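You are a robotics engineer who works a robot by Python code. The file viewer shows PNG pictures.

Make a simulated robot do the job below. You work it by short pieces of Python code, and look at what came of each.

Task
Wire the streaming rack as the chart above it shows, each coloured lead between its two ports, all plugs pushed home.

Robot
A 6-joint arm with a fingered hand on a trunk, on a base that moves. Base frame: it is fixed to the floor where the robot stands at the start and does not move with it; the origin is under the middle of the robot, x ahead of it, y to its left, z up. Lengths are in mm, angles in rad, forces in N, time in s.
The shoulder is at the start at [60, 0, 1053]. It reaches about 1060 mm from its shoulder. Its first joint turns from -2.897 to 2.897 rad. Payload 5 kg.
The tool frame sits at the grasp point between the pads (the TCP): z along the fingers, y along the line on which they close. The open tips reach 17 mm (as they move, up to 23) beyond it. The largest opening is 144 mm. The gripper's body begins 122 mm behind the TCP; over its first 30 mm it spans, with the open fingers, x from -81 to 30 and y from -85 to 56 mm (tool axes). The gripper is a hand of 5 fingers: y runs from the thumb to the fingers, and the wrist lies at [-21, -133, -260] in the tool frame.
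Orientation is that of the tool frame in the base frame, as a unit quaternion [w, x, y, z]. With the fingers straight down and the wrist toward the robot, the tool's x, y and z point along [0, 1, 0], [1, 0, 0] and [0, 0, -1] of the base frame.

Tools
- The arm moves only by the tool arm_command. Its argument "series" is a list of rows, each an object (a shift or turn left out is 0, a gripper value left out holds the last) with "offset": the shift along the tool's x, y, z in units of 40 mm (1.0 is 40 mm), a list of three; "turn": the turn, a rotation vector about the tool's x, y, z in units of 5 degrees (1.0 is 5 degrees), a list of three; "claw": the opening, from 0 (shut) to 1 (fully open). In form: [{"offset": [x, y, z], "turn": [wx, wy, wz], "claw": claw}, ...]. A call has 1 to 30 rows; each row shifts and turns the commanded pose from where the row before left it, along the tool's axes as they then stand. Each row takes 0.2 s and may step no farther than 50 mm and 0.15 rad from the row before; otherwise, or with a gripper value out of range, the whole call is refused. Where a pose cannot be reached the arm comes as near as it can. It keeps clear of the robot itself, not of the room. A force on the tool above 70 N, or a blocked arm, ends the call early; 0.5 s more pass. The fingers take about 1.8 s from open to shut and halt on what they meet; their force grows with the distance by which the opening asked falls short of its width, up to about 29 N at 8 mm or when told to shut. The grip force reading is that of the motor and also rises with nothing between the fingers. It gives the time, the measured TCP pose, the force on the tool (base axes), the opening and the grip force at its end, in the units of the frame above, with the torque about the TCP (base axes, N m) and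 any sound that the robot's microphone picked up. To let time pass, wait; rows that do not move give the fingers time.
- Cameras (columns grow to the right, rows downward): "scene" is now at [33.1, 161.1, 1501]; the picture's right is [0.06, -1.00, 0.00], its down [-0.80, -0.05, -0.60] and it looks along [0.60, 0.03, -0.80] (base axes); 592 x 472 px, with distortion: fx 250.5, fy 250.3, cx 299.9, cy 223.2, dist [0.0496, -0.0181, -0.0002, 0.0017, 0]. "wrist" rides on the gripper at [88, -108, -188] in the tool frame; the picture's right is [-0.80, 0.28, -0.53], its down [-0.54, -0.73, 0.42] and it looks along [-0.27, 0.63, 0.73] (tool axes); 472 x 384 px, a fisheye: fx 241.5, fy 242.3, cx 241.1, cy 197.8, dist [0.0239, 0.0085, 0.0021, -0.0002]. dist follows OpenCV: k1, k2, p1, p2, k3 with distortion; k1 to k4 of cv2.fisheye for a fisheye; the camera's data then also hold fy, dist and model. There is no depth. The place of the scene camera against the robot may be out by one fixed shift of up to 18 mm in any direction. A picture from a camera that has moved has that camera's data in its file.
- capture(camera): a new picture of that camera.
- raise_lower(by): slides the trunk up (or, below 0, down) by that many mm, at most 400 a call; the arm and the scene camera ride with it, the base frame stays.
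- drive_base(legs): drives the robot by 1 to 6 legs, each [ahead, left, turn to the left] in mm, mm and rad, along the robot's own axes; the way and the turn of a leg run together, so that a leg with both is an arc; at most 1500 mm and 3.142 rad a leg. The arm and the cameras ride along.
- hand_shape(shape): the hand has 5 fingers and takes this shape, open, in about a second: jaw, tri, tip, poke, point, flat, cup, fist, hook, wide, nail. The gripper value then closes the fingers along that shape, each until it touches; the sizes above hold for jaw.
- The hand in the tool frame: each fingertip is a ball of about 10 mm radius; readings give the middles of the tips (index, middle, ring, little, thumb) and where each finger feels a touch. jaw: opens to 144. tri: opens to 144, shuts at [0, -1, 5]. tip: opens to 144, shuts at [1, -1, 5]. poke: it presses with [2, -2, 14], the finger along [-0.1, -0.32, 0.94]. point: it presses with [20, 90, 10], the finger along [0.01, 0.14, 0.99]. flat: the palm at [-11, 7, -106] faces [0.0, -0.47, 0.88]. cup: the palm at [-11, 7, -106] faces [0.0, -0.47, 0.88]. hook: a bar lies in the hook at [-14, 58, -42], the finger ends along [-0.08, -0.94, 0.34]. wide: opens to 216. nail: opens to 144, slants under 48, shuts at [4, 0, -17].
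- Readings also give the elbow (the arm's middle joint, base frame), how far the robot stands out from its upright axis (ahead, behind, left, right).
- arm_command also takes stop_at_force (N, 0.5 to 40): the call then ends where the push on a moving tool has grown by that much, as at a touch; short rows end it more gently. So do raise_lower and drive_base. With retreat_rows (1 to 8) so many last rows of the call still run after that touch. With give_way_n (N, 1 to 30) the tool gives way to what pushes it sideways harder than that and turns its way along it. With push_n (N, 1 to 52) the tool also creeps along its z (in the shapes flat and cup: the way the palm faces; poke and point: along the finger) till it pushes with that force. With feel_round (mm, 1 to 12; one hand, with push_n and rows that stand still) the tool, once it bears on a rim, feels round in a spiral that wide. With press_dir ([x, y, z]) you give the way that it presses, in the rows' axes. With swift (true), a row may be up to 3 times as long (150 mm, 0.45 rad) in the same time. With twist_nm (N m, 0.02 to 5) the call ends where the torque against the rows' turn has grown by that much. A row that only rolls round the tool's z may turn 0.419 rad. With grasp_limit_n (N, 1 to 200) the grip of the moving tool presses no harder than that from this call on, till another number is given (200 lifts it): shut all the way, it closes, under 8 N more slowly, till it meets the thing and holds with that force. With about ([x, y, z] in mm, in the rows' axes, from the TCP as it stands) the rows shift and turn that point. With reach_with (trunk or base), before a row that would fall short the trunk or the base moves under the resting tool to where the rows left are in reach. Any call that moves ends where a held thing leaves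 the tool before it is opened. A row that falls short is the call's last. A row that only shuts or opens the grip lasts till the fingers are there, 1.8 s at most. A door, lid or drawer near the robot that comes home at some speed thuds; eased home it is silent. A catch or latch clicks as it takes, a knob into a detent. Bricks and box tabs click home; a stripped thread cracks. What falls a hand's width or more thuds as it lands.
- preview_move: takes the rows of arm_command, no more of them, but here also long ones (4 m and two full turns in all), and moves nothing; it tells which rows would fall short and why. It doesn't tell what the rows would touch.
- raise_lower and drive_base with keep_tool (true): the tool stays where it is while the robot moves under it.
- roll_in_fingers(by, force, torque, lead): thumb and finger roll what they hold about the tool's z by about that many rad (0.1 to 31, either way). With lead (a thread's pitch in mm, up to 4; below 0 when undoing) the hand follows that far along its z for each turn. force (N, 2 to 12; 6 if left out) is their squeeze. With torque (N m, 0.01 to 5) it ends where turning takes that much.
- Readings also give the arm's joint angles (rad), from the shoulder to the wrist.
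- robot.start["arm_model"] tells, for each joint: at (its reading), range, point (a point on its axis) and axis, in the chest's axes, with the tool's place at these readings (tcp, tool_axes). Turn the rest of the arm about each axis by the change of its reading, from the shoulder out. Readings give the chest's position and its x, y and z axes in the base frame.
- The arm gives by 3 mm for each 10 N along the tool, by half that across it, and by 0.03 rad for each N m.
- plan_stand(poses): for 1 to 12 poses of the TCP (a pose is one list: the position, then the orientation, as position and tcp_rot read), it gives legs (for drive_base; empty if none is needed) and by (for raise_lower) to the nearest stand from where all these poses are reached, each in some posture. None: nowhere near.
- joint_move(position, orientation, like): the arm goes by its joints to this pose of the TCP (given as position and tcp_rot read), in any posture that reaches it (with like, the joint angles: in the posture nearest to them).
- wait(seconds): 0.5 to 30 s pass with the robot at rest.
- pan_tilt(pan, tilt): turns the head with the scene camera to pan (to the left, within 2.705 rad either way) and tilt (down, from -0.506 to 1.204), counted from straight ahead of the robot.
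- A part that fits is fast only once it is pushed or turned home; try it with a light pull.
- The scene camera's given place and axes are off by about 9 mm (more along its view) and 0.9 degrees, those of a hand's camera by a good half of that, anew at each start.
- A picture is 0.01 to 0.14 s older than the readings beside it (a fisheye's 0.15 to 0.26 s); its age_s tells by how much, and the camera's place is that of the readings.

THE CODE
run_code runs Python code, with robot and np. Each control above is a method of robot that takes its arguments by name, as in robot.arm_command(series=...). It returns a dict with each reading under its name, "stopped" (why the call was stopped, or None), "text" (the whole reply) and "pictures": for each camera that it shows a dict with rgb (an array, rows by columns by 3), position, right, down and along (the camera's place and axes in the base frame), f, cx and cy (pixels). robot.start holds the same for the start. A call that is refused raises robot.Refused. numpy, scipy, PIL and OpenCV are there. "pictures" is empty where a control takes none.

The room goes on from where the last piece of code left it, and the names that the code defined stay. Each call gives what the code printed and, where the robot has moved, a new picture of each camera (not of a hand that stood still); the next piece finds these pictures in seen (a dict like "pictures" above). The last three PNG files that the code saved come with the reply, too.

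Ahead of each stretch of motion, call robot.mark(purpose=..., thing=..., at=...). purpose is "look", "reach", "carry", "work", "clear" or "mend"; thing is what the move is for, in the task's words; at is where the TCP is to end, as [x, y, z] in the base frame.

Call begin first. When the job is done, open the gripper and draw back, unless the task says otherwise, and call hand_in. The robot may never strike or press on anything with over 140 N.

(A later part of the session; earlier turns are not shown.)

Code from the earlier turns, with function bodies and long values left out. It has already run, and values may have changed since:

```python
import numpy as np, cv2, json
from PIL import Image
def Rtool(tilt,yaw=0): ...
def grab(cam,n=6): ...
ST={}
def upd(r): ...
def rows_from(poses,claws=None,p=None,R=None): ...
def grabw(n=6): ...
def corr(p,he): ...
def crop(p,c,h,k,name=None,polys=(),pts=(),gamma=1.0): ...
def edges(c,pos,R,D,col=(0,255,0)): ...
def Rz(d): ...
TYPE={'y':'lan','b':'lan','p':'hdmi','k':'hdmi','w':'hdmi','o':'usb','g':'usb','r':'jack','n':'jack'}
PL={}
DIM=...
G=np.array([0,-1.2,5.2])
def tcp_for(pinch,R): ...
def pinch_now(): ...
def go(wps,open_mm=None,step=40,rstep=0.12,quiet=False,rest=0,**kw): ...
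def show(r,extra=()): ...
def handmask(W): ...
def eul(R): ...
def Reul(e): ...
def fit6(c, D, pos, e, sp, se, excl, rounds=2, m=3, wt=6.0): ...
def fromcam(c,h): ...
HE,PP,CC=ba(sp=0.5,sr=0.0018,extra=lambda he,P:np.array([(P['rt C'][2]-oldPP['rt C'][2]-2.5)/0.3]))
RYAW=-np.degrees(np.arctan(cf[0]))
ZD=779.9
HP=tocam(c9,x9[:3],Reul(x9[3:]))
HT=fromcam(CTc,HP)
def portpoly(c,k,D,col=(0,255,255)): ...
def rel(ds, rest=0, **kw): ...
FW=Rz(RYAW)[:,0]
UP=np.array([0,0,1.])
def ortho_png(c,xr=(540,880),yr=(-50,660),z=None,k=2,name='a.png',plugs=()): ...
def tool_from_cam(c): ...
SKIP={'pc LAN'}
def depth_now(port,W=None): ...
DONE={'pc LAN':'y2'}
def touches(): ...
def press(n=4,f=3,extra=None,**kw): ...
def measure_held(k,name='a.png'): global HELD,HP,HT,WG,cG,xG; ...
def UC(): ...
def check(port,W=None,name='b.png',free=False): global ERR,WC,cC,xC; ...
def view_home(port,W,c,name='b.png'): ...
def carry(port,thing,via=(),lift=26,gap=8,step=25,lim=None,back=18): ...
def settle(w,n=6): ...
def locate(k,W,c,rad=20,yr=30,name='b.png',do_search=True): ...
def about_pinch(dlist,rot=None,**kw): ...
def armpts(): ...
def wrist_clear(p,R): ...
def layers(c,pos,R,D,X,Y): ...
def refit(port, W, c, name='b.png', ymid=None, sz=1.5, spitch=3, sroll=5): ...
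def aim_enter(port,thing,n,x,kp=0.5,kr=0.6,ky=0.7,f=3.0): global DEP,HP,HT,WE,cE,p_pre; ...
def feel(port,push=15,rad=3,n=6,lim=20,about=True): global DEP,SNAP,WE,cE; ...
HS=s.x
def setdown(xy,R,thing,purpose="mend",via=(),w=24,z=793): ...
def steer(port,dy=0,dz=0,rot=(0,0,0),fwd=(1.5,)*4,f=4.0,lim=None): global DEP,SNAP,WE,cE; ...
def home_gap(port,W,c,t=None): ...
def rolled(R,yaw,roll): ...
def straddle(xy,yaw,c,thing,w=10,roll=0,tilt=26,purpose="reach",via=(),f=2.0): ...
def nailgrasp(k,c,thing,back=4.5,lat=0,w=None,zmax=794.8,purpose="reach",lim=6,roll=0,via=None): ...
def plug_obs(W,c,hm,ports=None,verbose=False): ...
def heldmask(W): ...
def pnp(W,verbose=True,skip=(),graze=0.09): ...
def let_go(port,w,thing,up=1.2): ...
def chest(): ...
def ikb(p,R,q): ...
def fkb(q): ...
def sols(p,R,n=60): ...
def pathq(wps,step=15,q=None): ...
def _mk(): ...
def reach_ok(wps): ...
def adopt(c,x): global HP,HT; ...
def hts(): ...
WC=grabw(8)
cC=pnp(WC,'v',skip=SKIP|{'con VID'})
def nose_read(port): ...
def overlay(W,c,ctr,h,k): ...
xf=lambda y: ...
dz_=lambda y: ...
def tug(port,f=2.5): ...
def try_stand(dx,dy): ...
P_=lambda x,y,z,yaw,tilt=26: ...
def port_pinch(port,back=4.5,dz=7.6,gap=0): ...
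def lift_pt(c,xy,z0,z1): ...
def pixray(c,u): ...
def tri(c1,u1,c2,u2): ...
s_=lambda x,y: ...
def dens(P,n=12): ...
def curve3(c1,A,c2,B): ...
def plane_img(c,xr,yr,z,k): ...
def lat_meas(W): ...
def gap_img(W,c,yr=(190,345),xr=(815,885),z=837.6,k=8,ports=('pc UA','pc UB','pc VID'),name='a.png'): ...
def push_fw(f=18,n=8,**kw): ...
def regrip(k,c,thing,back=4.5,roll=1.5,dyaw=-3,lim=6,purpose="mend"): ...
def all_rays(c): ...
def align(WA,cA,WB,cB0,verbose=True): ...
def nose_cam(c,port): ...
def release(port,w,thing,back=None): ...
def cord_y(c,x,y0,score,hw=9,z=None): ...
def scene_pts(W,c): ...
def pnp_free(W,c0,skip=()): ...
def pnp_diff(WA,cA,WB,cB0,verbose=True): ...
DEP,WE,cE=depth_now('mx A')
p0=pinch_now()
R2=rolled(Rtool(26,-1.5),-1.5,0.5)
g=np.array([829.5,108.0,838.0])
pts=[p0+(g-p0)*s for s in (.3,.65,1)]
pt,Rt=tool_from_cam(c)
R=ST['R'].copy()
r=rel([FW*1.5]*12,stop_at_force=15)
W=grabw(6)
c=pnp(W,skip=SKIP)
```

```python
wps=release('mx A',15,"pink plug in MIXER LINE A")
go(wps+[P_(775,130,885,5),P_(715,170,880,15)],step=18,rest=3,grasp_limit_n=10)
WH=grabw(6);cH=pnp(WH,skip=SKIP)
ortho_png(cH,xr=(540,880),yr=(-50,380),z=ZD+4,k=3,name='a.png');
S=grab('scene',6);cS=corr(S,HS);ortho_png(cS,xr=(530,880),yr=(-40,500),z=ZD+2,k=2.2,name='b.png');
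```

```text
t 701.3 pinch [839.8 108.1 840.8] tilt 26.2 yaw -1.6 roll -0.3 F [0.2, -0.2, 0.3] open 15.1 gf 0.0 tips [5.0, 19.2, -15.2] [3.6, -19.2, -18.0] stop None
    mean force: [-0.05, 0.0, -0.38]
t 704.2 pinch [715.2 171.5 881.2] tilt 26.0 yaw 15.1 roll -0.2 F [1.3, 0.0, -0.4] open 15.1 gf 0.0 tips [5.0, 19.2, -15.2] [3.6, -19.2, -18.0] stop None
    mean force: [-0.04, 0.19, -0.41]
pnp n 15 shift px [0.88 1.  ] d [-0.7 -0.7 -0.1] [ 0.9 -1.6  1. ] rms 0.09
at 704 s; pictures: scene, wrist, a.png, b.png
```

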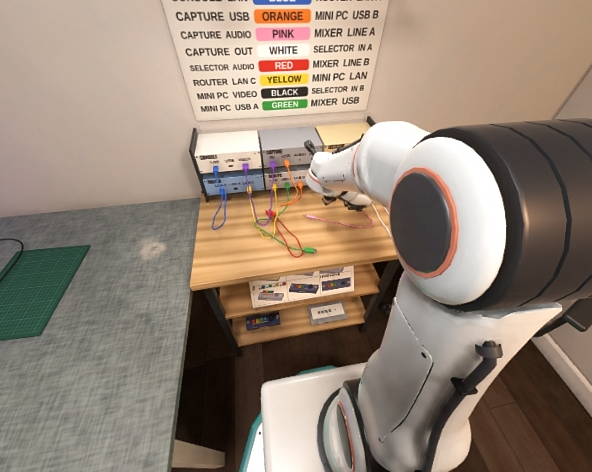

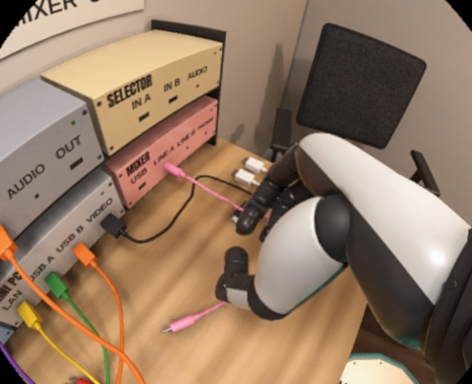

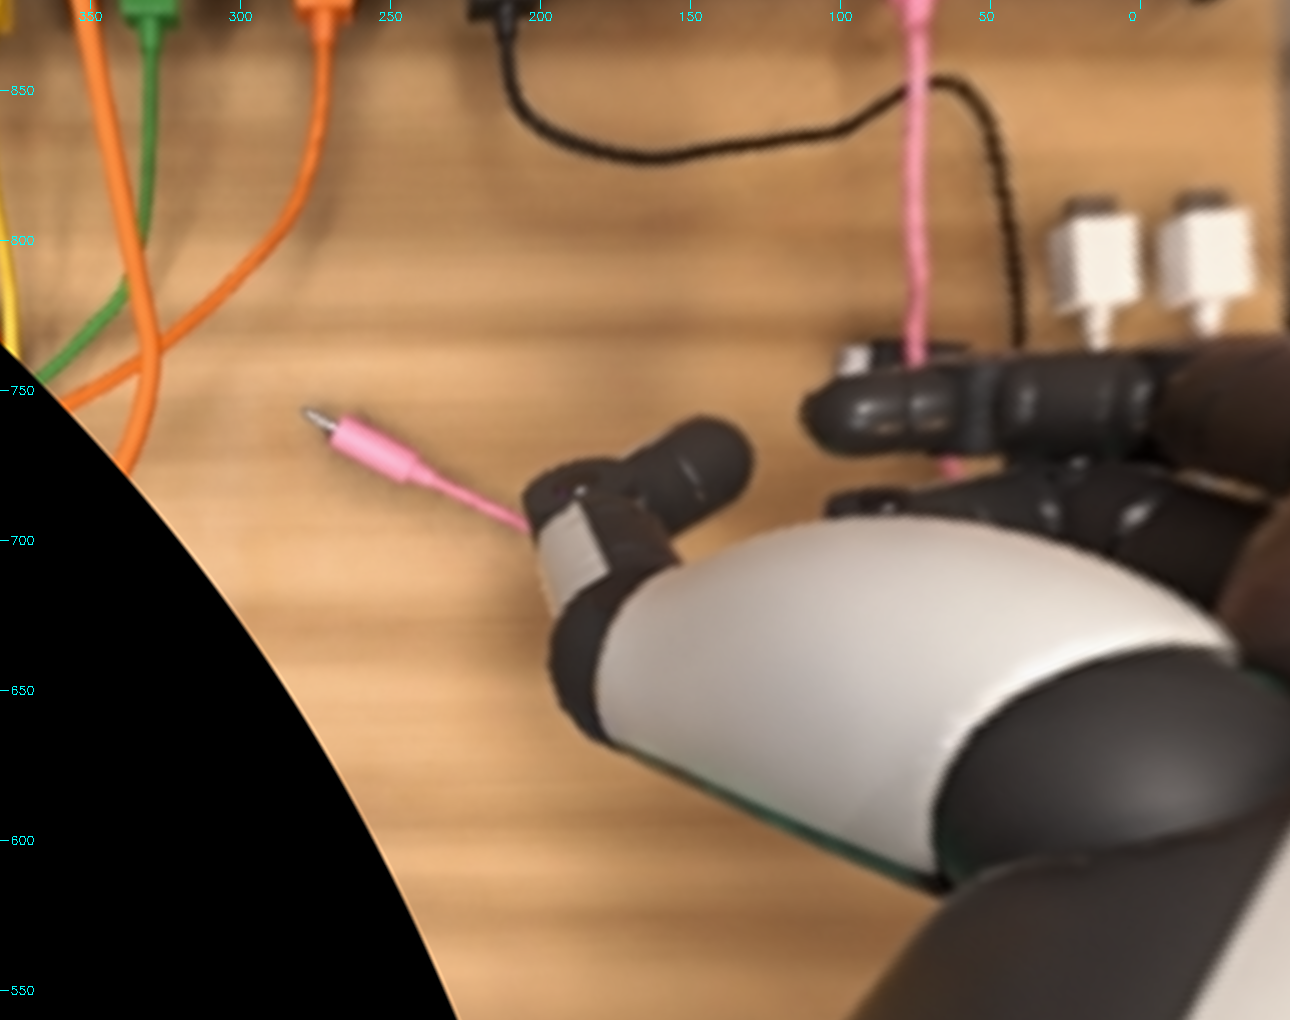

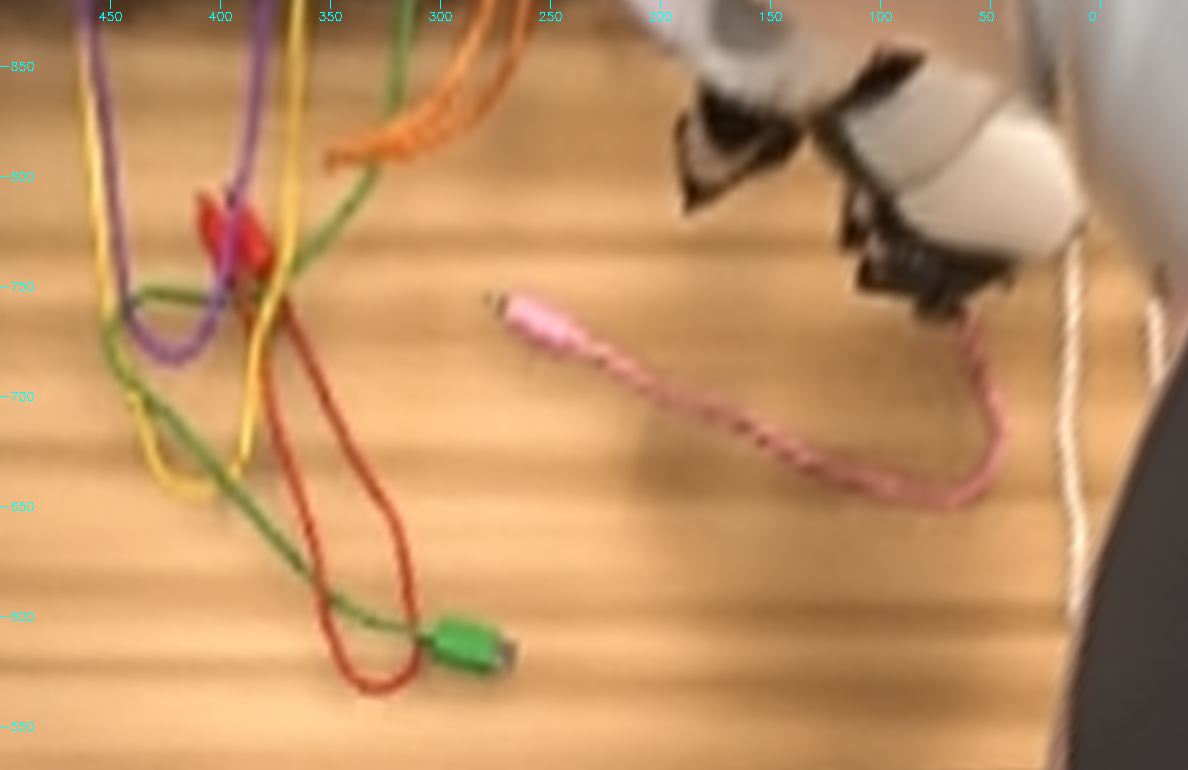

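```python
PL['n1']={'pos':np.array([730.,255,ZD+5.3]),'yaw':62.}
locate('n1',WH,cH,10,15);print(PL['n1'])
for yw in (44,50,56):
    g=PL['n1']['pos'][:2]-4*Rz(PL['n1']['yaw'])[:2,0];R=Rtool(26,yw)
    print(yw,reach_ok([P_(g[0]-12,g[1]-18,822,yw),P_(g[0],g[1],805,yw),P_(g[0],g[1],790,yw)]))
```

```text
search n1 score 0.83 [730. 256.  63.]
n1 [730.  255.3 785.2  61.9] moved [-0.  -0.7 -0.  -1.1] rms 6.3
{'pos': array([729.97004402, 255.33201106, 785.19993555]), 'yaw': np.float64(61.88376552388706)}
ik err 0.0 margins [2.78 1.54 0.32 0.84 2.28 0.22] end [ 0.05  0.22  0.    2.23 -2.02  0.2   2.78]
44 True
ik err 2.8 margins [2.75 1.54 0.32 0.55 2.29 0.  ] end [ 0.09  0.22  0.    2.22 -2.31  0.11  3.  ]
50 True
ik err 0.0 margins [2.7  1.54 0.33 1.63 2.28 0.94] end [ 0.14  0.24  0.    2.21 -0.53 -0.1   1.21]
56 True
at 704 s; pictures: scene, wrist, b.png
```

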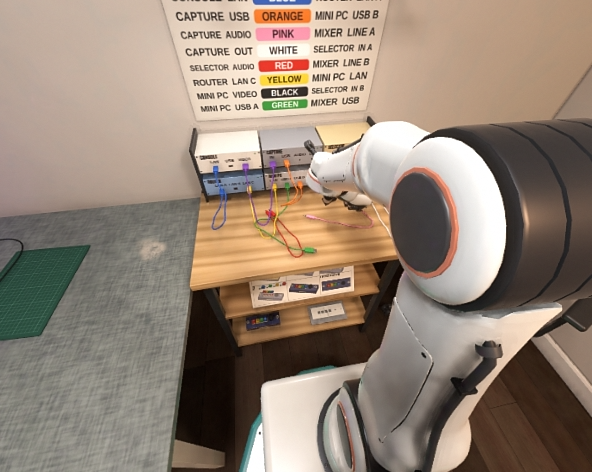

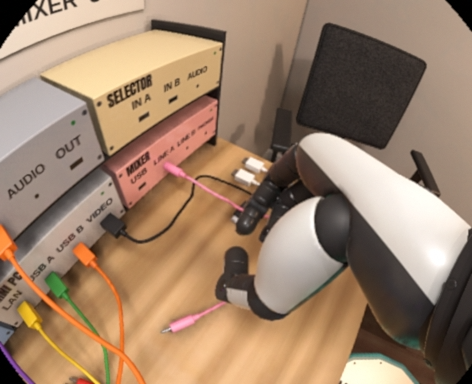

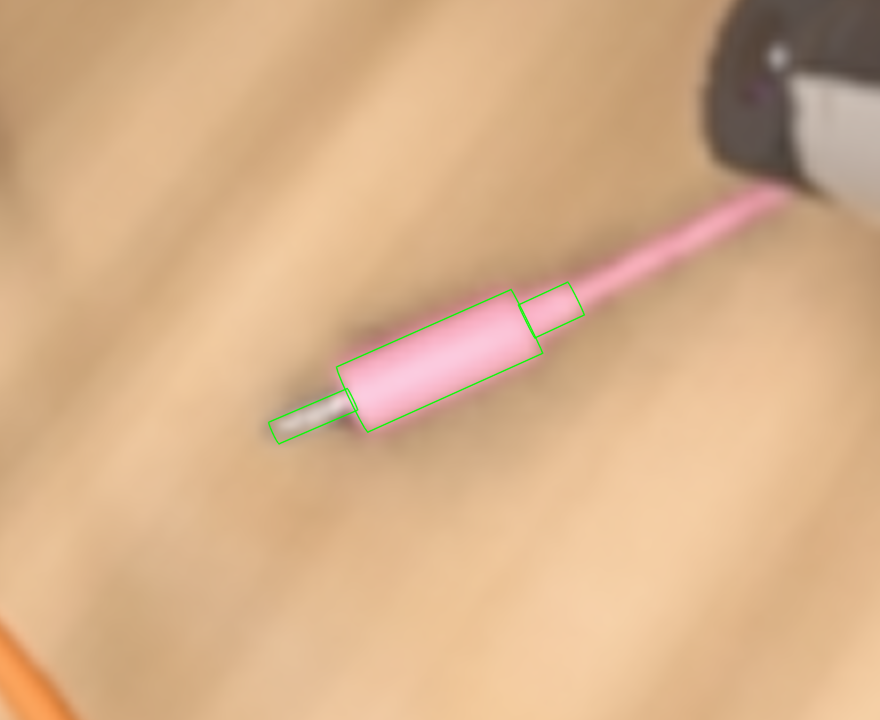

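```python
g=PL['n1']['pos'][:2]-4*Rz(PL['n1']['yaw'])[:2,0]
tgt=P_(g[0]-13,g[1]-17,817,44);wps=[P_(710,215,845,34),tgt]
assert reach_ok(wps);robot.mark(purpose="reach",thing="pink lead's second plug",at=tgt[0].round().tolist())
go(wps,open_mm=20,step=22,rest=3);WH=grabw(5);cH=pnp(WH,skip=SKIP)
locate('n1',WH,cH,6,8,do_search=False);print(PL['n1'])
g=PL['n1']['pos']-4*Rz(PL['n1']['yaw'])[:,0]
PL['n1']={'pos':g+4*Rz(44)[:,0],'yaw':44.}
ok=nailgrasp('n1',cH,"pink lead's second plug",back=4.0,w=20,roll=0.8);print(ok,hts())
```

```text
ik err 0.0 margins [2.77 1.54 0.31 1.15 2.28 0.55] end [ 0.09  0.14  0.    2.26 -1.71  0.15  2.45]
t 706.3 pinch [712.8 235.7 814.8] tilt 26.0 yaw 43.6 roll 0.1 F [-0.2, -0.5, 0.0] open 18.9 gf 0.1 tips [4.3, 20.3, -16.4] [3.1, -20.2, -18.5] stop None
    mean force: [0.07, -0.06, -0.14]
pnp n 17 shift px [-0.63  0.74] d [ 1.  -1.1  0.2] [-0.3 -0.8  0.6] rms 0.13
n1 [730.1 255.1 785.2  61.3] moved [ 0.2 -0.2 -0.  -0.6] rms 5.4
{'pos': array([730.13237425, 255.14645134, 785.19803245]), 'yaw': np.float64(61.30383798264711)}
ik err 0.0 margins [2.81 1.69 0.34 0.94 2.68 0.31] end [ 0.05  0.22  0.    2.22 -1.93  0.18  2.69]
t 709.2 pinch [729.1 251.2 791.3] tilt 26.0 yaw 44.1 roll -0.6 F [-0.5, 0.8, 0.4] open 20.4 gf 0.0 tips [4.3, 20.3, -16.4] [3.1, -20.2, -18.5] stop stopped in row 10: the force on the tool changed by as much as was asked; the commanded pose now lies on the row's line, as far along as the tool got
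    touch: [[-3.3, 13.8, -7.2], -, -, -, [-2.0, -13.6, -7.0]]
    stopped in row 10: the force on the tool changed by as much as was asked; the commanded pose now lies on the row's line, as far along as the tool got
aim [728.2 251.6 791.5]
   index [737.9 240.3 779.3]
   thumb [719.8 260.8 779.9]
t 711.3 pinch [727.9 250.4 791. ] tilt 26.2 yaw 44.1 roll -0.5 F [0.3, -0.4, 3.7] open 7.3 gf 5.9 tips [4.8, 12.3, -15.6] [4.6, -15.1, -18.9] stop None
    mean force: [-0.37, -0.11, 3.2]
    torque: [0.0, 0.03, 0.03]
    touch: [[2.3, 7.2, -12.5], -, -, -, [4.4, -9.2, -10.1]]
   index [734.1 246.1 786.3]
   thumb [724.8 259.9 785.2]
pnp n 15 shift px [1.45 1.06] d [-1.1 -1.1 -0.3] [ 0.4 -2.  -0.8] rms 0.16
held [734.1 253.7 785.2  48.9  -0.    0. ] rms 9.1 in tool [ 5.6  0.9 -9.5] yaw vs hand 4.7
True [np.float64(12.2), np.float64(11.0)]
at 711 s; pictures: scene, wrist, b.png, c.png
```

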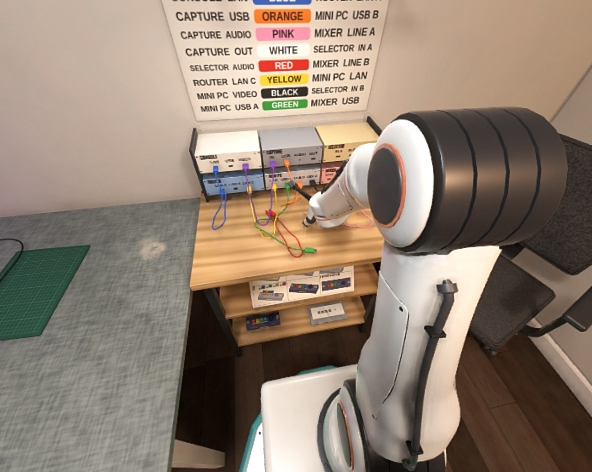

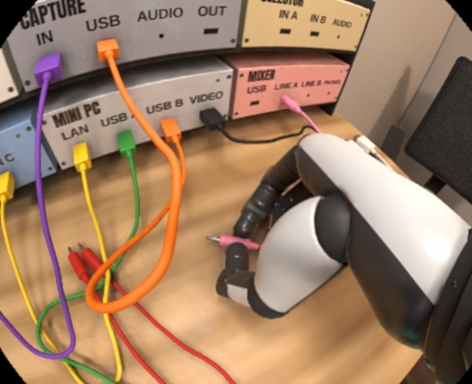

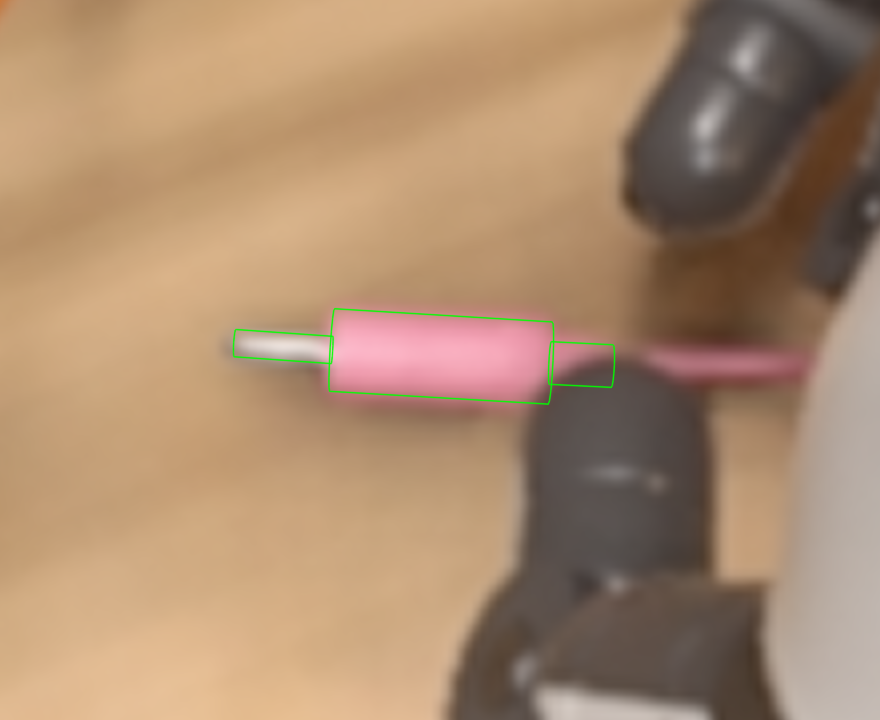

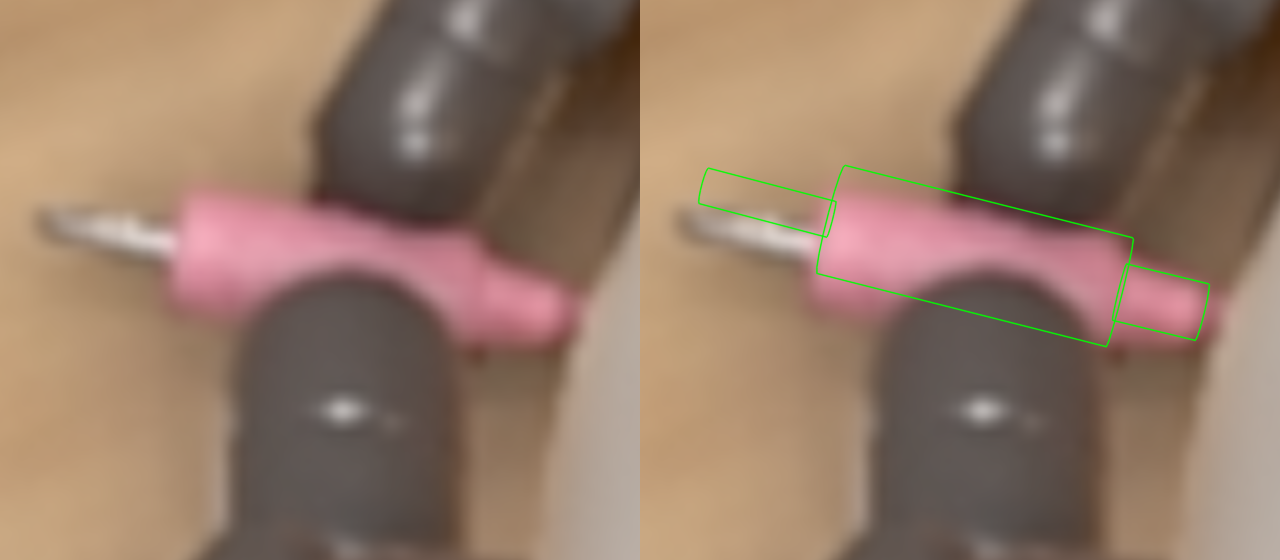

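```python
def fit_held(W,c,zc,yaws,back=4.5,name='c.png',pitch=0):
    D=DIM[TYPE[HELD[0]]];pt,Rt=tool_from_cam(c);gc=pt+Rt@G;best=None
    for dl in (-0.7,0.8,2.2):
        for yw in yaws:
            p0=gc+Rz(yw)@[back,dl,0];p0[2]=zc
            x,e,_=fit6(c,D,p0,[yw,pitch,0],[3,3,.05],[5,.1,.1],handmask(W))
            if best is None or e<best[1]: best=(x,e)
    x=best[0];print('fit',x.round(1),round(best[1],1),'pinch',gc.round(1),'yaw vs hand %.1f'%(x[3]-np.degrees(np.arctan2(Rt[0,1],-Rt[1,1]))));adopt(c,x);print('in tool',HT[0].round(1))
    u=UC();Image.fromarray(np.hstack([crop(W,u,(32,28),10,gamma=.7),crop(W,u,(32,28),10,gamma=.7,polys=edges(c,x[:3],Reul(x[3:]),D))])).save(name);return x
r=press(4,f=3.0,extra={'claw':0.0},grasp_limit_n=11);touches();print(hts())
WG=grabw(6);cG=pnp(WG,skip=SKIP);xG=fit_held(WG,cG,ZD+5.3+0.6,(47,50,53))
```

```text
t 712.4 pinch [728.6 251.6 791.3] tilt 26.2 yaw 44.3 roll -0.6 F [-1.3, -0.4, 0.9] open 5.2 gf 8.1 tips [4.8, 12.3, -15.6] [4.3, -14.2, -18.3] stop None
    mean force: [-0.45, 0.03, 3.6]
    torque: [0.02, -0.01, 0.0]
    touch: [[2.8, 4.6, -14.4], -, -, -, [5.9, -7.0, -11.8]]
   index [732.8 248.9 788.5]
   thumb [727.5 260.  787.7]
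[np.float64(14.2), np.float64(13.2)]
pnp n 16 shift px [0.89 0.08] d [-0.7 -0.2 -0.1] [-0.6 -1.2  0.4] rms 0.14
fit [733.1 254.9 785.8  51.4  -0.    0. ] 7.3 pinch [729.4 250.5 791.4] yaw vs hand 7.1
in tool [ 5.7 -0.8 -9.7]
at 712 s; pictures: scene, wrist, c.png
```

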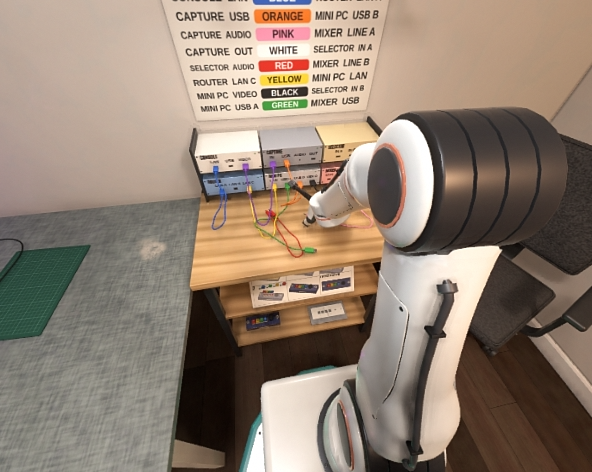

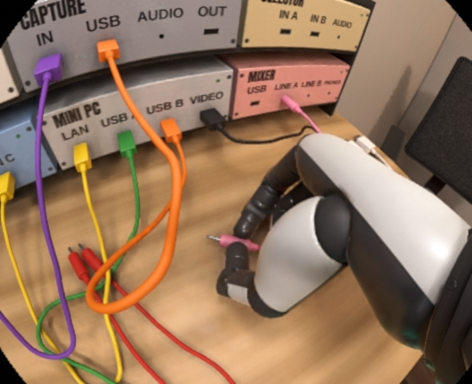

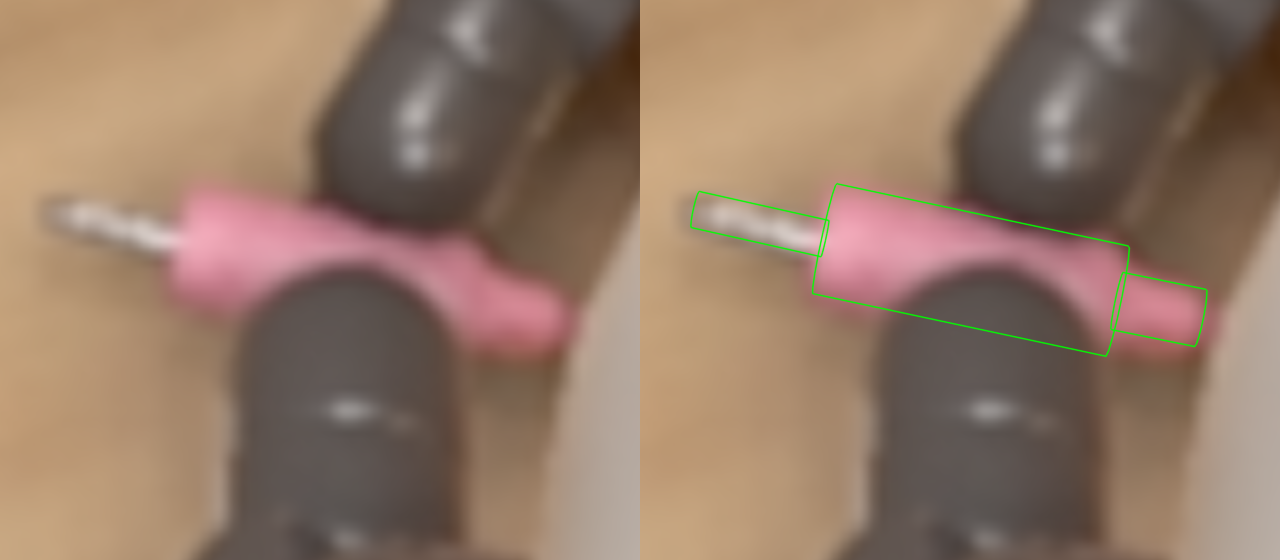

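```python
x=xG.copy();x[5]=-7.5;adopt(cG,x)
carry('cap AUD',"pink plug to CAPTURE AUDIO",via=[P_(732,215,885,22),P_(752,222,958,0),P_(785,268,962,-5)],lift=26,gap=14,lim=7,back=12,step=24);print(hts(),nose_read('cap AUD').round(1));touches()
_=pnp(WC,'v',skip=SKIP)
```

```text
ik err 0.0 margins [2.64 1.56 0.35 1.25 1.52 0.63] end [-0.19  0.43  0.    1.47 -1.06  1.32  1.95]
t 716.0 pinch [826.2 270.  932.4] tilt 25.4 yaw -6.4 roll -7.9 F [-0.8, 0.6, 0.0] open 3.7 gf 3.7 tips [5.0, 12.8, -15.2] [3.0, -15.0, -17.8] stop None
    mean force: [0.21, 0.2, -0.15]
    touch: [[3.0, 5.0, -12.2], -, -, -, [3.2, -5.5, -11.8]]
pnp n 6 shift px [1.77 0.53] d [-0.6 -0.4  1. ] [-0.  -7.3 -0.6] rms 0.4
nose rigid [-11.1  -0.3  -1.8] [-0.   0.2 -0.1]  refit [-10.6  -1.5  -1.9] [-4.1  0.2 -0.1] rms 9.5
[np.float64(12.3), np.float64(12.0)] [-13.2  -1.4  -1.2]
   index [827.8 265.2 927.1]
   thumb [829.3 275.5 928.3]
   pc LAN [-1.68  0.11] rms 10.4
   pc VID [ 1.41 -0.83] rms 17.2
   pc UA [0.28 2.67] rms 9.7
   cap IN [2.13 1.03] rms 8.8
   pc UB [1.96 1.09] rms 4.1
   cap USB [1.41 0.65] rms 5.2
   mx A [ 2.55 -0.39] rms 9.6
[('sel B', [1.6, -0.8], np.float64(0.11)), ('s sel BL', [-0.5, 2.6], np.float64(0.13)), ('s pc L1', [2.3, -1.7], np.float64(0.12)), ('s pc R0', [2.5, -0.3], np.float64(0.12)), ('s cap R0', [2.3, 0.4], np.float64(0.16)), ('s mx L0', [-1.7, 1.6], np.float64(0.12)), ('pc LAN', [-1.7, 0.1], None), ('pc UA', [0.3, 2.7], None), ('cap IN', [2.1, 1.0], None), ('pc UB', [2.0, 1.1], None), ('cap USB', [1.4, 0.6], None), ('mx A', [2.5, -0.4], None)]
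pnp n 6 shift px [1.77 0.53] d [-0.6 -0.4  1. ] [-0.  -7.3 -0.6] rms 0.4
at 716 s; pictures: scene, wrist, b.png
```

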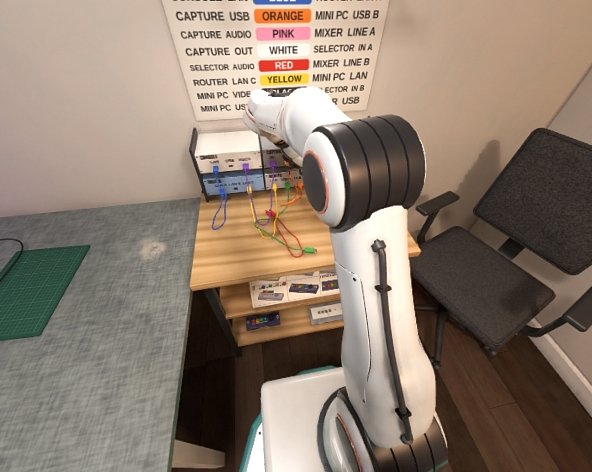

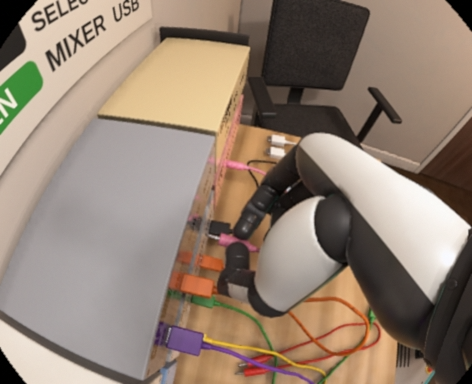

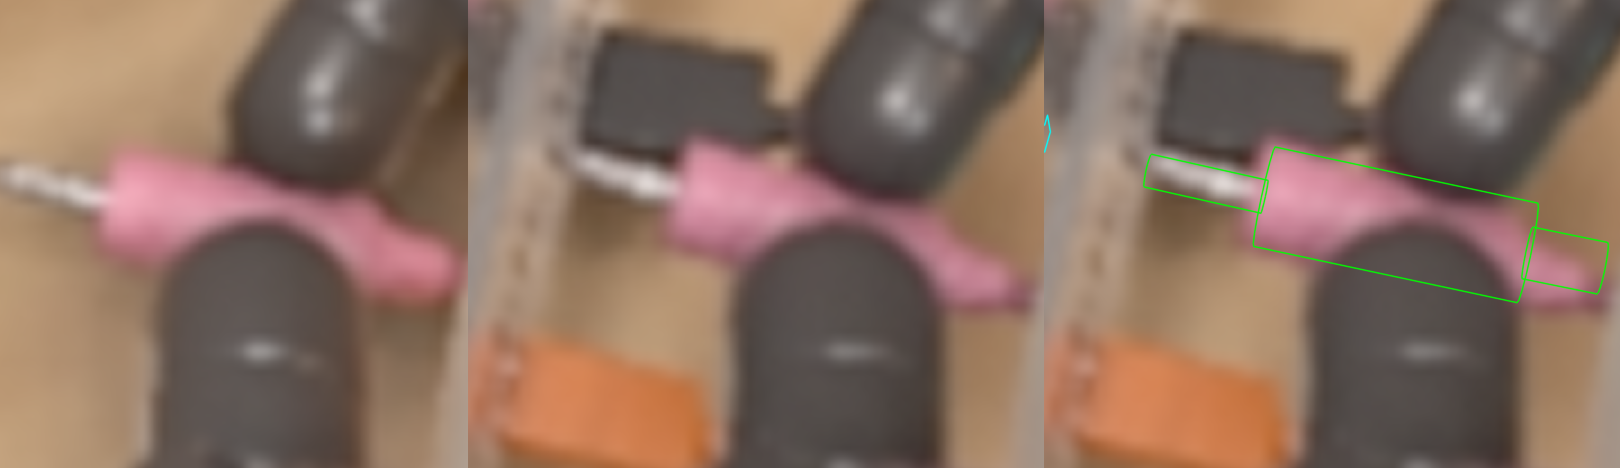

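```python
adopt(cC,xC);print(nose_read('cap AUD').round(1))
robot.mark(purpose="work",thing="pink plug into CAPTURE AUDIO",at=(ST['p']+FW*18).round().tolist())
steer('cap AUD',dy=2.0,dz=2.2,rot=(4,0,0),fwd=(1,2.5,2.5,1,.01,.01,.01),f=4);print(nose_read('cap AUD').round(1),hts())
_=pnp(WE,'v',skip=SKIP);cB=align(WC,cC,WE,corr(WE,HE));print(nose_cam(cB,'cap AUD').round(2))
```

```text
[-12.6  -2.5  -1.3]
t 717.6 pinch [832.8 269.8 934.1] tilt 25.2 yaw -2.4 roll -7.8 F [0.3, -0.2, -0.2] open 3.8 gf 3.9 tips [5.0, 12.8, -15.2] [3.8, -13.7, -17.9] stop None
    mean force: [-0.07, 0.34, -0.48]
    torque: [-0.01, 0.0, 0.02]
    touch: [[3.1, 4.1, -12.5], -, -, -, [2.6, -6.0, -11.9]]
nose [-4.5  0.4  0.5] snap False
[-6.  -0.6  0.3] [np.float64(12.6), np.float64(11.8)]
   pc LAN [-1.18  0.2 ] rms 10.6
   pc UA [-0.36  2.81] rms 11.1
   cap IN [2.02 1.08] rms 9.3
   pc UB [3.22 1.65] rms 4.0
   cap USB [1.67 0.75] rms 6.1
   mx A [1.86 0.3 ] rms 10.3
[('sel B', [1.4, 0.7], np.float64(0.1)), ('cap OUT', [2.9, 1.0], np.float64(0.14)), ('s sel BL', [-0.6, 3.2], np.float64(0.13)), ('s pc L0', [1.3, -0.3], np.float64(0.13)), ('s pc L1', [2.9, 0.9], np.float64(0.11)), ('s mx L0', [-1.7, 2.2], np.float64(0.11)), ('pc LAN', [-1.2, 0.2], None), ('pc UA', [-0.4, 2.8], None), ('cap IN', [2.0, 1.1], None), ('pc UB', [3.2, 1.7], None), ('cap USB', [1.7, 0.7], None), ('mx A', [1.9, 0.3], None)]
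pnp n 5 shift px [1.53 0.98] d [-0.9 -0.6  0.1] [ 0.3 -3.5 -0.3] rms 0.36
align n [1200, 1000, 600] d [ 0.33 -0.43  0.25] [ 1.4 -6.5  5.1] med res 0.18
[-4.11  0.51  0.7 ]
at 718 s; pictures: scene, wrist, b.png
```

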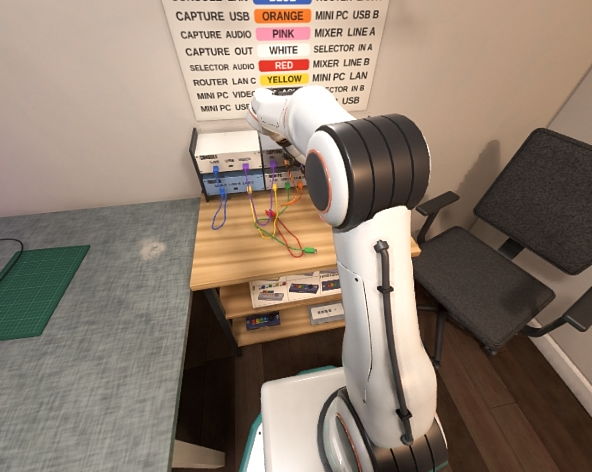

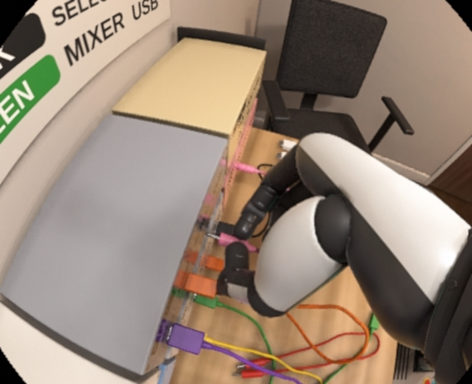

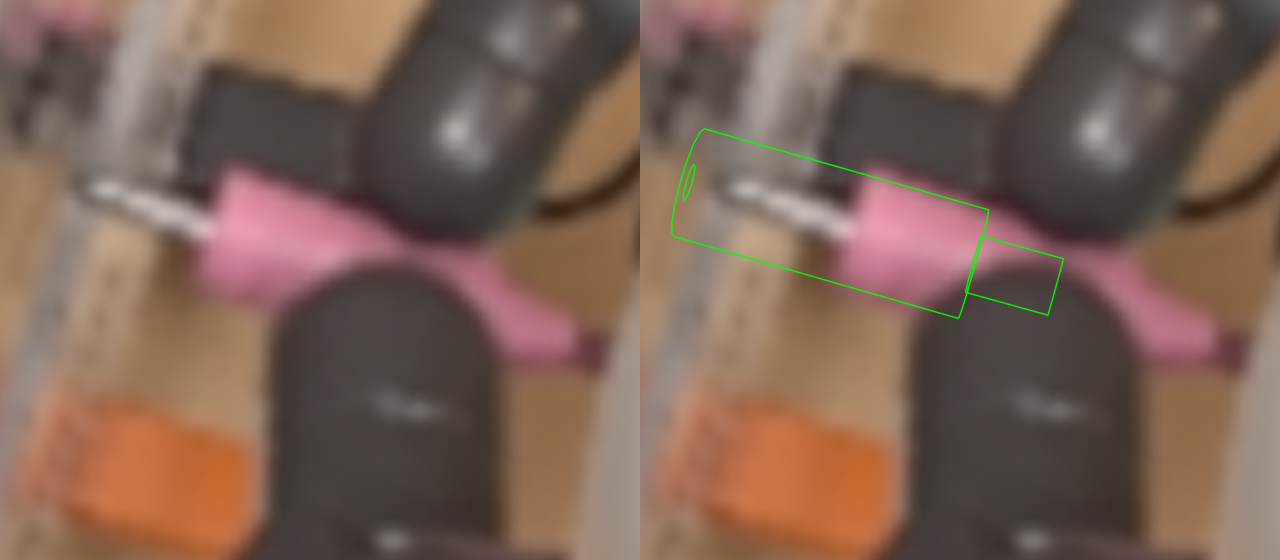

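```python
import inspect
print(HELD, DONE)
print(pinch_now())
```

```text
n1 {'pc LAN': 'y2', 'rt C': 'y1', 'pc VID': 'k1', 'pc UA': 'g1', 'cap IN': 'p2', 'con VID': 'p1', 'rt A': 'b1', 'con LAN': 'b2', 'pc UB': 'o1', 'cap USB': 'o2', 'mx A': 'n2'}
[832.84081656 269.78681919 934.13402462]
at 718 s; pictures: none, as the robot has not moved
```

```python
robot.mark(purpose="work",thing="pink lead into cap AUD",at=(ST['p']+FW*11).round().tolist())
steer('cap AUD',fwd=(0.5,)+(1.3,)*8,f=3.2,lim=7)
print(nose_read('cap AUD').round(1),hts(),DIM['jack'])
```

```text
t 720.2 pinch [841.7 271.2 935.2] tilt 25.3 yaw -2.4 roll -7.7 F [-0.6, 0.8, 0.7] open 3.3 gf 7.2 tips [4.2, 11.0, -14.9] [3.4, -13.9, -18.0] stop stopped in row 9: the force on the tool changed by as much as was asked; the commanded pose now lies on the row's line, as far along as the tool got
    torque: [-0.02, 0.01, 0.0]
    touch: [[1.0, 3.8, -8.9], -, -, -, [3.5, -6.5, -8.7]]
    stopped in row 9: the force on the tool changed by as much as was asked; the commanded pose now lies on the row's line, as far along as the tool got
nose [ 5.2 -0.1  1.5] snap False
[2.9 0.6 1.4] [np.float64(8.4), np.float64(9.4)] {'L': 28, 'W': 10.6, 'H': 10.6, 'l': 12.5, 'w': 3.5, 'h': 3.5, 'lr': 8, 'dr': 5.5, 'round': True}
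at 720 s; pictures: scene, wrist, b.png
```

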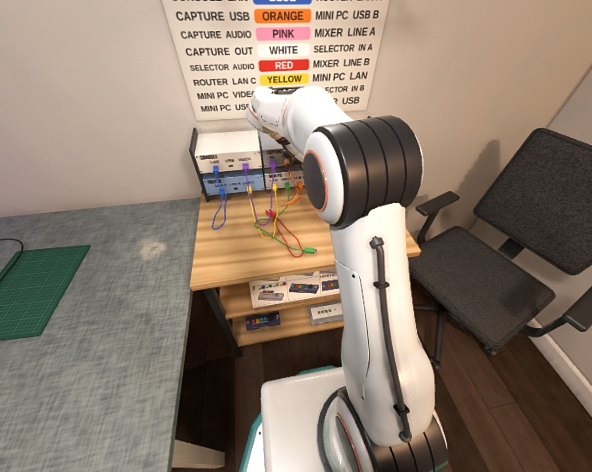

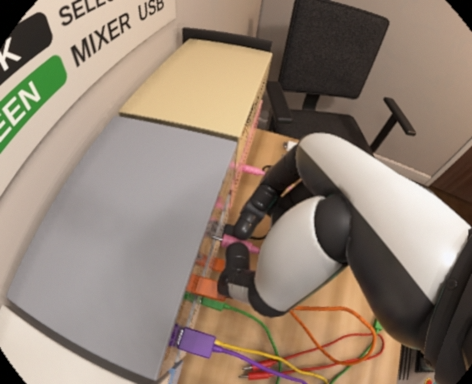

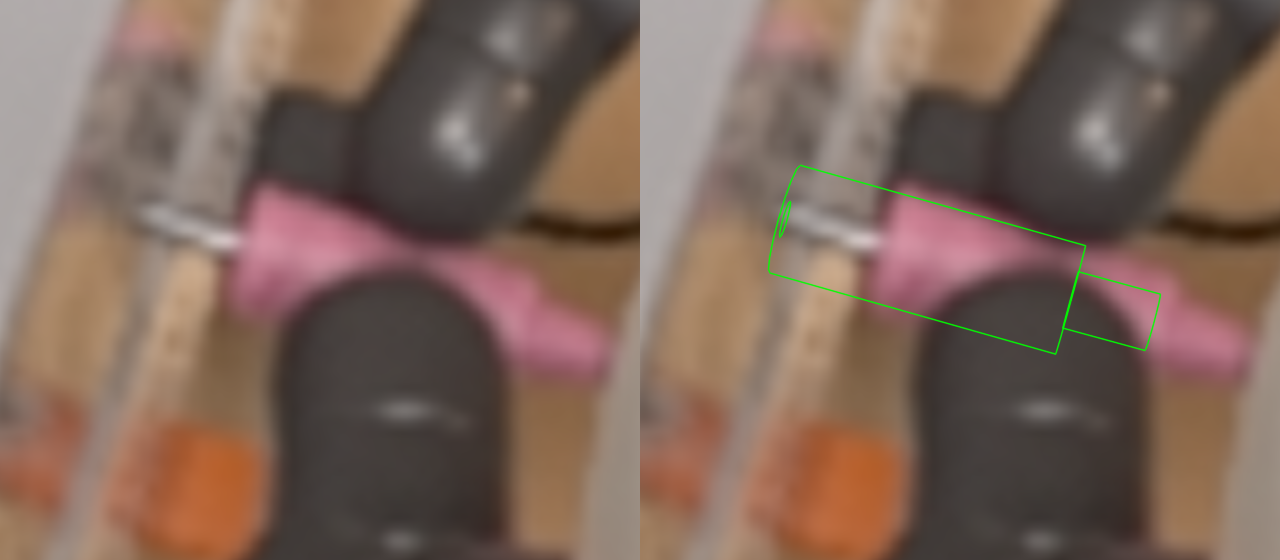

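```python
W=grabw(8);c=pnp(W,skip=SKIP|{'cap AUD'})
D=DIM['jack']
pp,Rp=fromcam(c,HP);print(pp.round(1),eul(Rp).round(1))
for dx in (0,-4,-8):
    p0=PP['cap AUD']-FW*(14+7.5-dx)
    x,e,_=fit6(c,D,p0,[RYAW,0,0],[4,2,1],[4,4,.5],handmask(W))
    print((Rz(RYAW).T@(x[:3]+Reul(x[3:])[:,0]*26.5-PP['cap AUD'])).round(1),x[3:].round(1),round(e,1))
u=UC()-[4,0]
Image.fromarray(np.hstack([crop(W,u,(32,28),10,gamma=.8),crop(W,u,(32,28),10,gamma=.8,polys=edges(c,x[:3],Reul(x[3:]),D)+portpoly(c,'cap AUD',D))])).save('a.png')
Image.fromarray(np.hstack([crop(WE,u,(32,28),10,gamma=.8),crop(WC,u,(32,28),10,gamma=.8)])).save('b.png')
S=grab('scene',6);crop(S,(275,165),(45,35),12,'c.png')
```

```text
pnp n 4 shift px [0.97 1.59] d [-0.6 -0.7 -0.3] [ 3.7 -1.8  1.2] rms 0.38
[850.2 272.3 929.5] [ 0.8  0.  -0.5]
[ 2.2 -1.4 -1.4] [-0.9 -1.9 -0. ] 11.3
[ 2.2 -1.5 -1.9] [-0.9 -2.  -0. ] 11.2
[-3.6  0.3  1.2] [ 1.5  2.4 -0. ] 13.5
at 720 s; pictures: a.png, b.png, c.png
```

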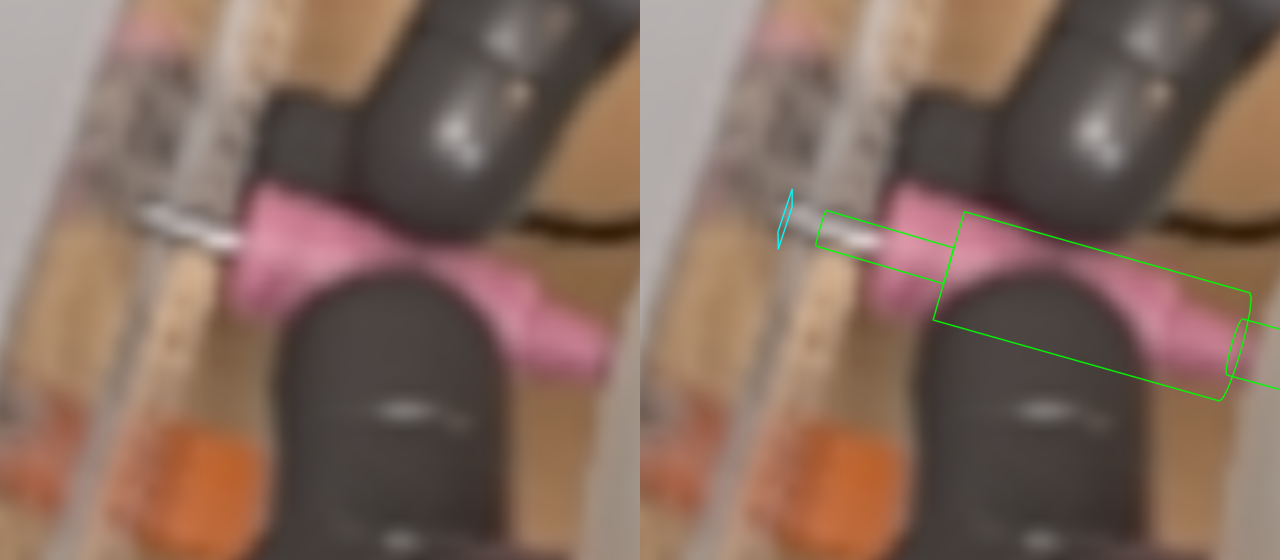

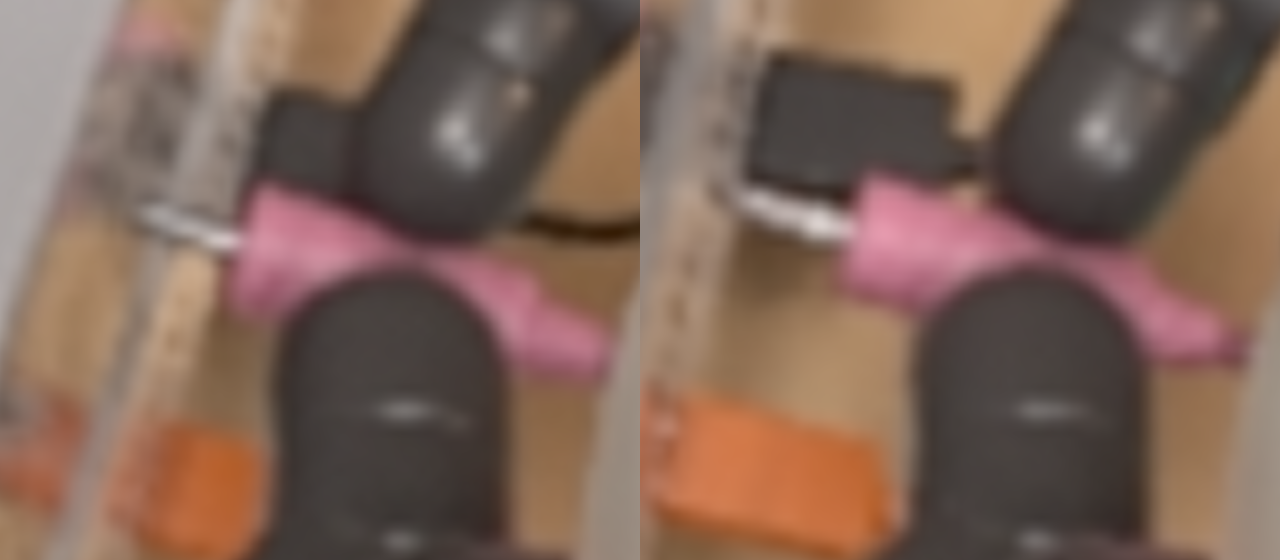

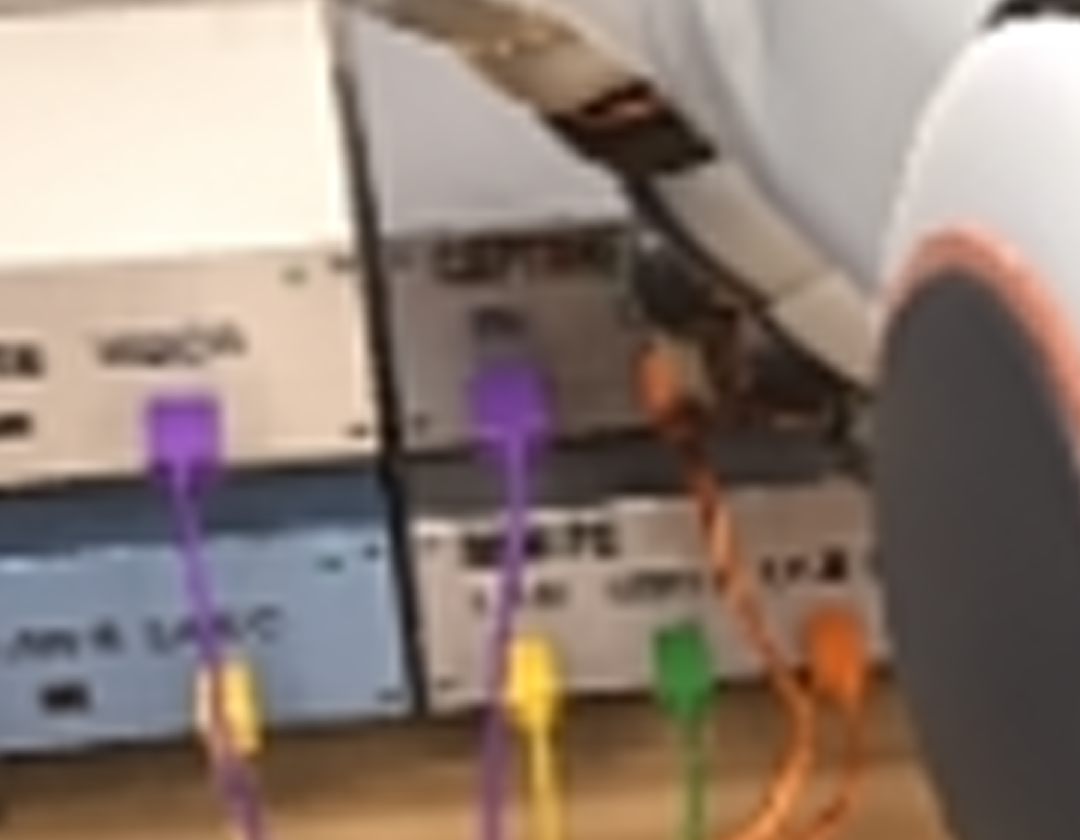

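```python
pt,Rt=tool_from_cam(c)
t=ST['r']['touch'];m=(np.array(t[0])+np.array(t[4]))/2
print('contact centre cam',(Rz(RYAW).T@(pt+Rt@m-PP['cap AUD'])).round(1),'read',(Rz(RYAW).T@(ST['p']+ST['R']@m-PP['cap AUD'])).round(1))
print('HT',HT[0].round(1),HT[1].round(2))
ims=[]
for n,dz,pit in ((0,0,0),(2.2,0,0),(2.2,0,3)):
    R_=Reul([RYAW,pit,0]);p_=PP['cap AUD']+FW*n+UP*dz-R_[:,0]*26.5
    ims.append(crop(W,u-[2,0],(28,14),16,gamma=.8,polys=edges(c,p_,R_,D)+portpoly(c,'cap AUD',D)))
Image.fromarray(np.vstack(ims)).save('a.png')
print(eul(Reul([0,3,0])),Reul([0,3,0])[:,0])
```

```text
contact centre cam [-24.5   0.3  -0.6] read [-26.8   1.1  -0.6]
HT [ 6.1 -1.6 -9.3] [[ 0.9  -0.11  0.42]
 [-0.05 -0.99 -0.14]
 [ 0.43  0.1  -0.9 ]]
[0. 3. 0.] [0.99862953 0.         0.05233596]
at 720 s; pictures: a.png
```

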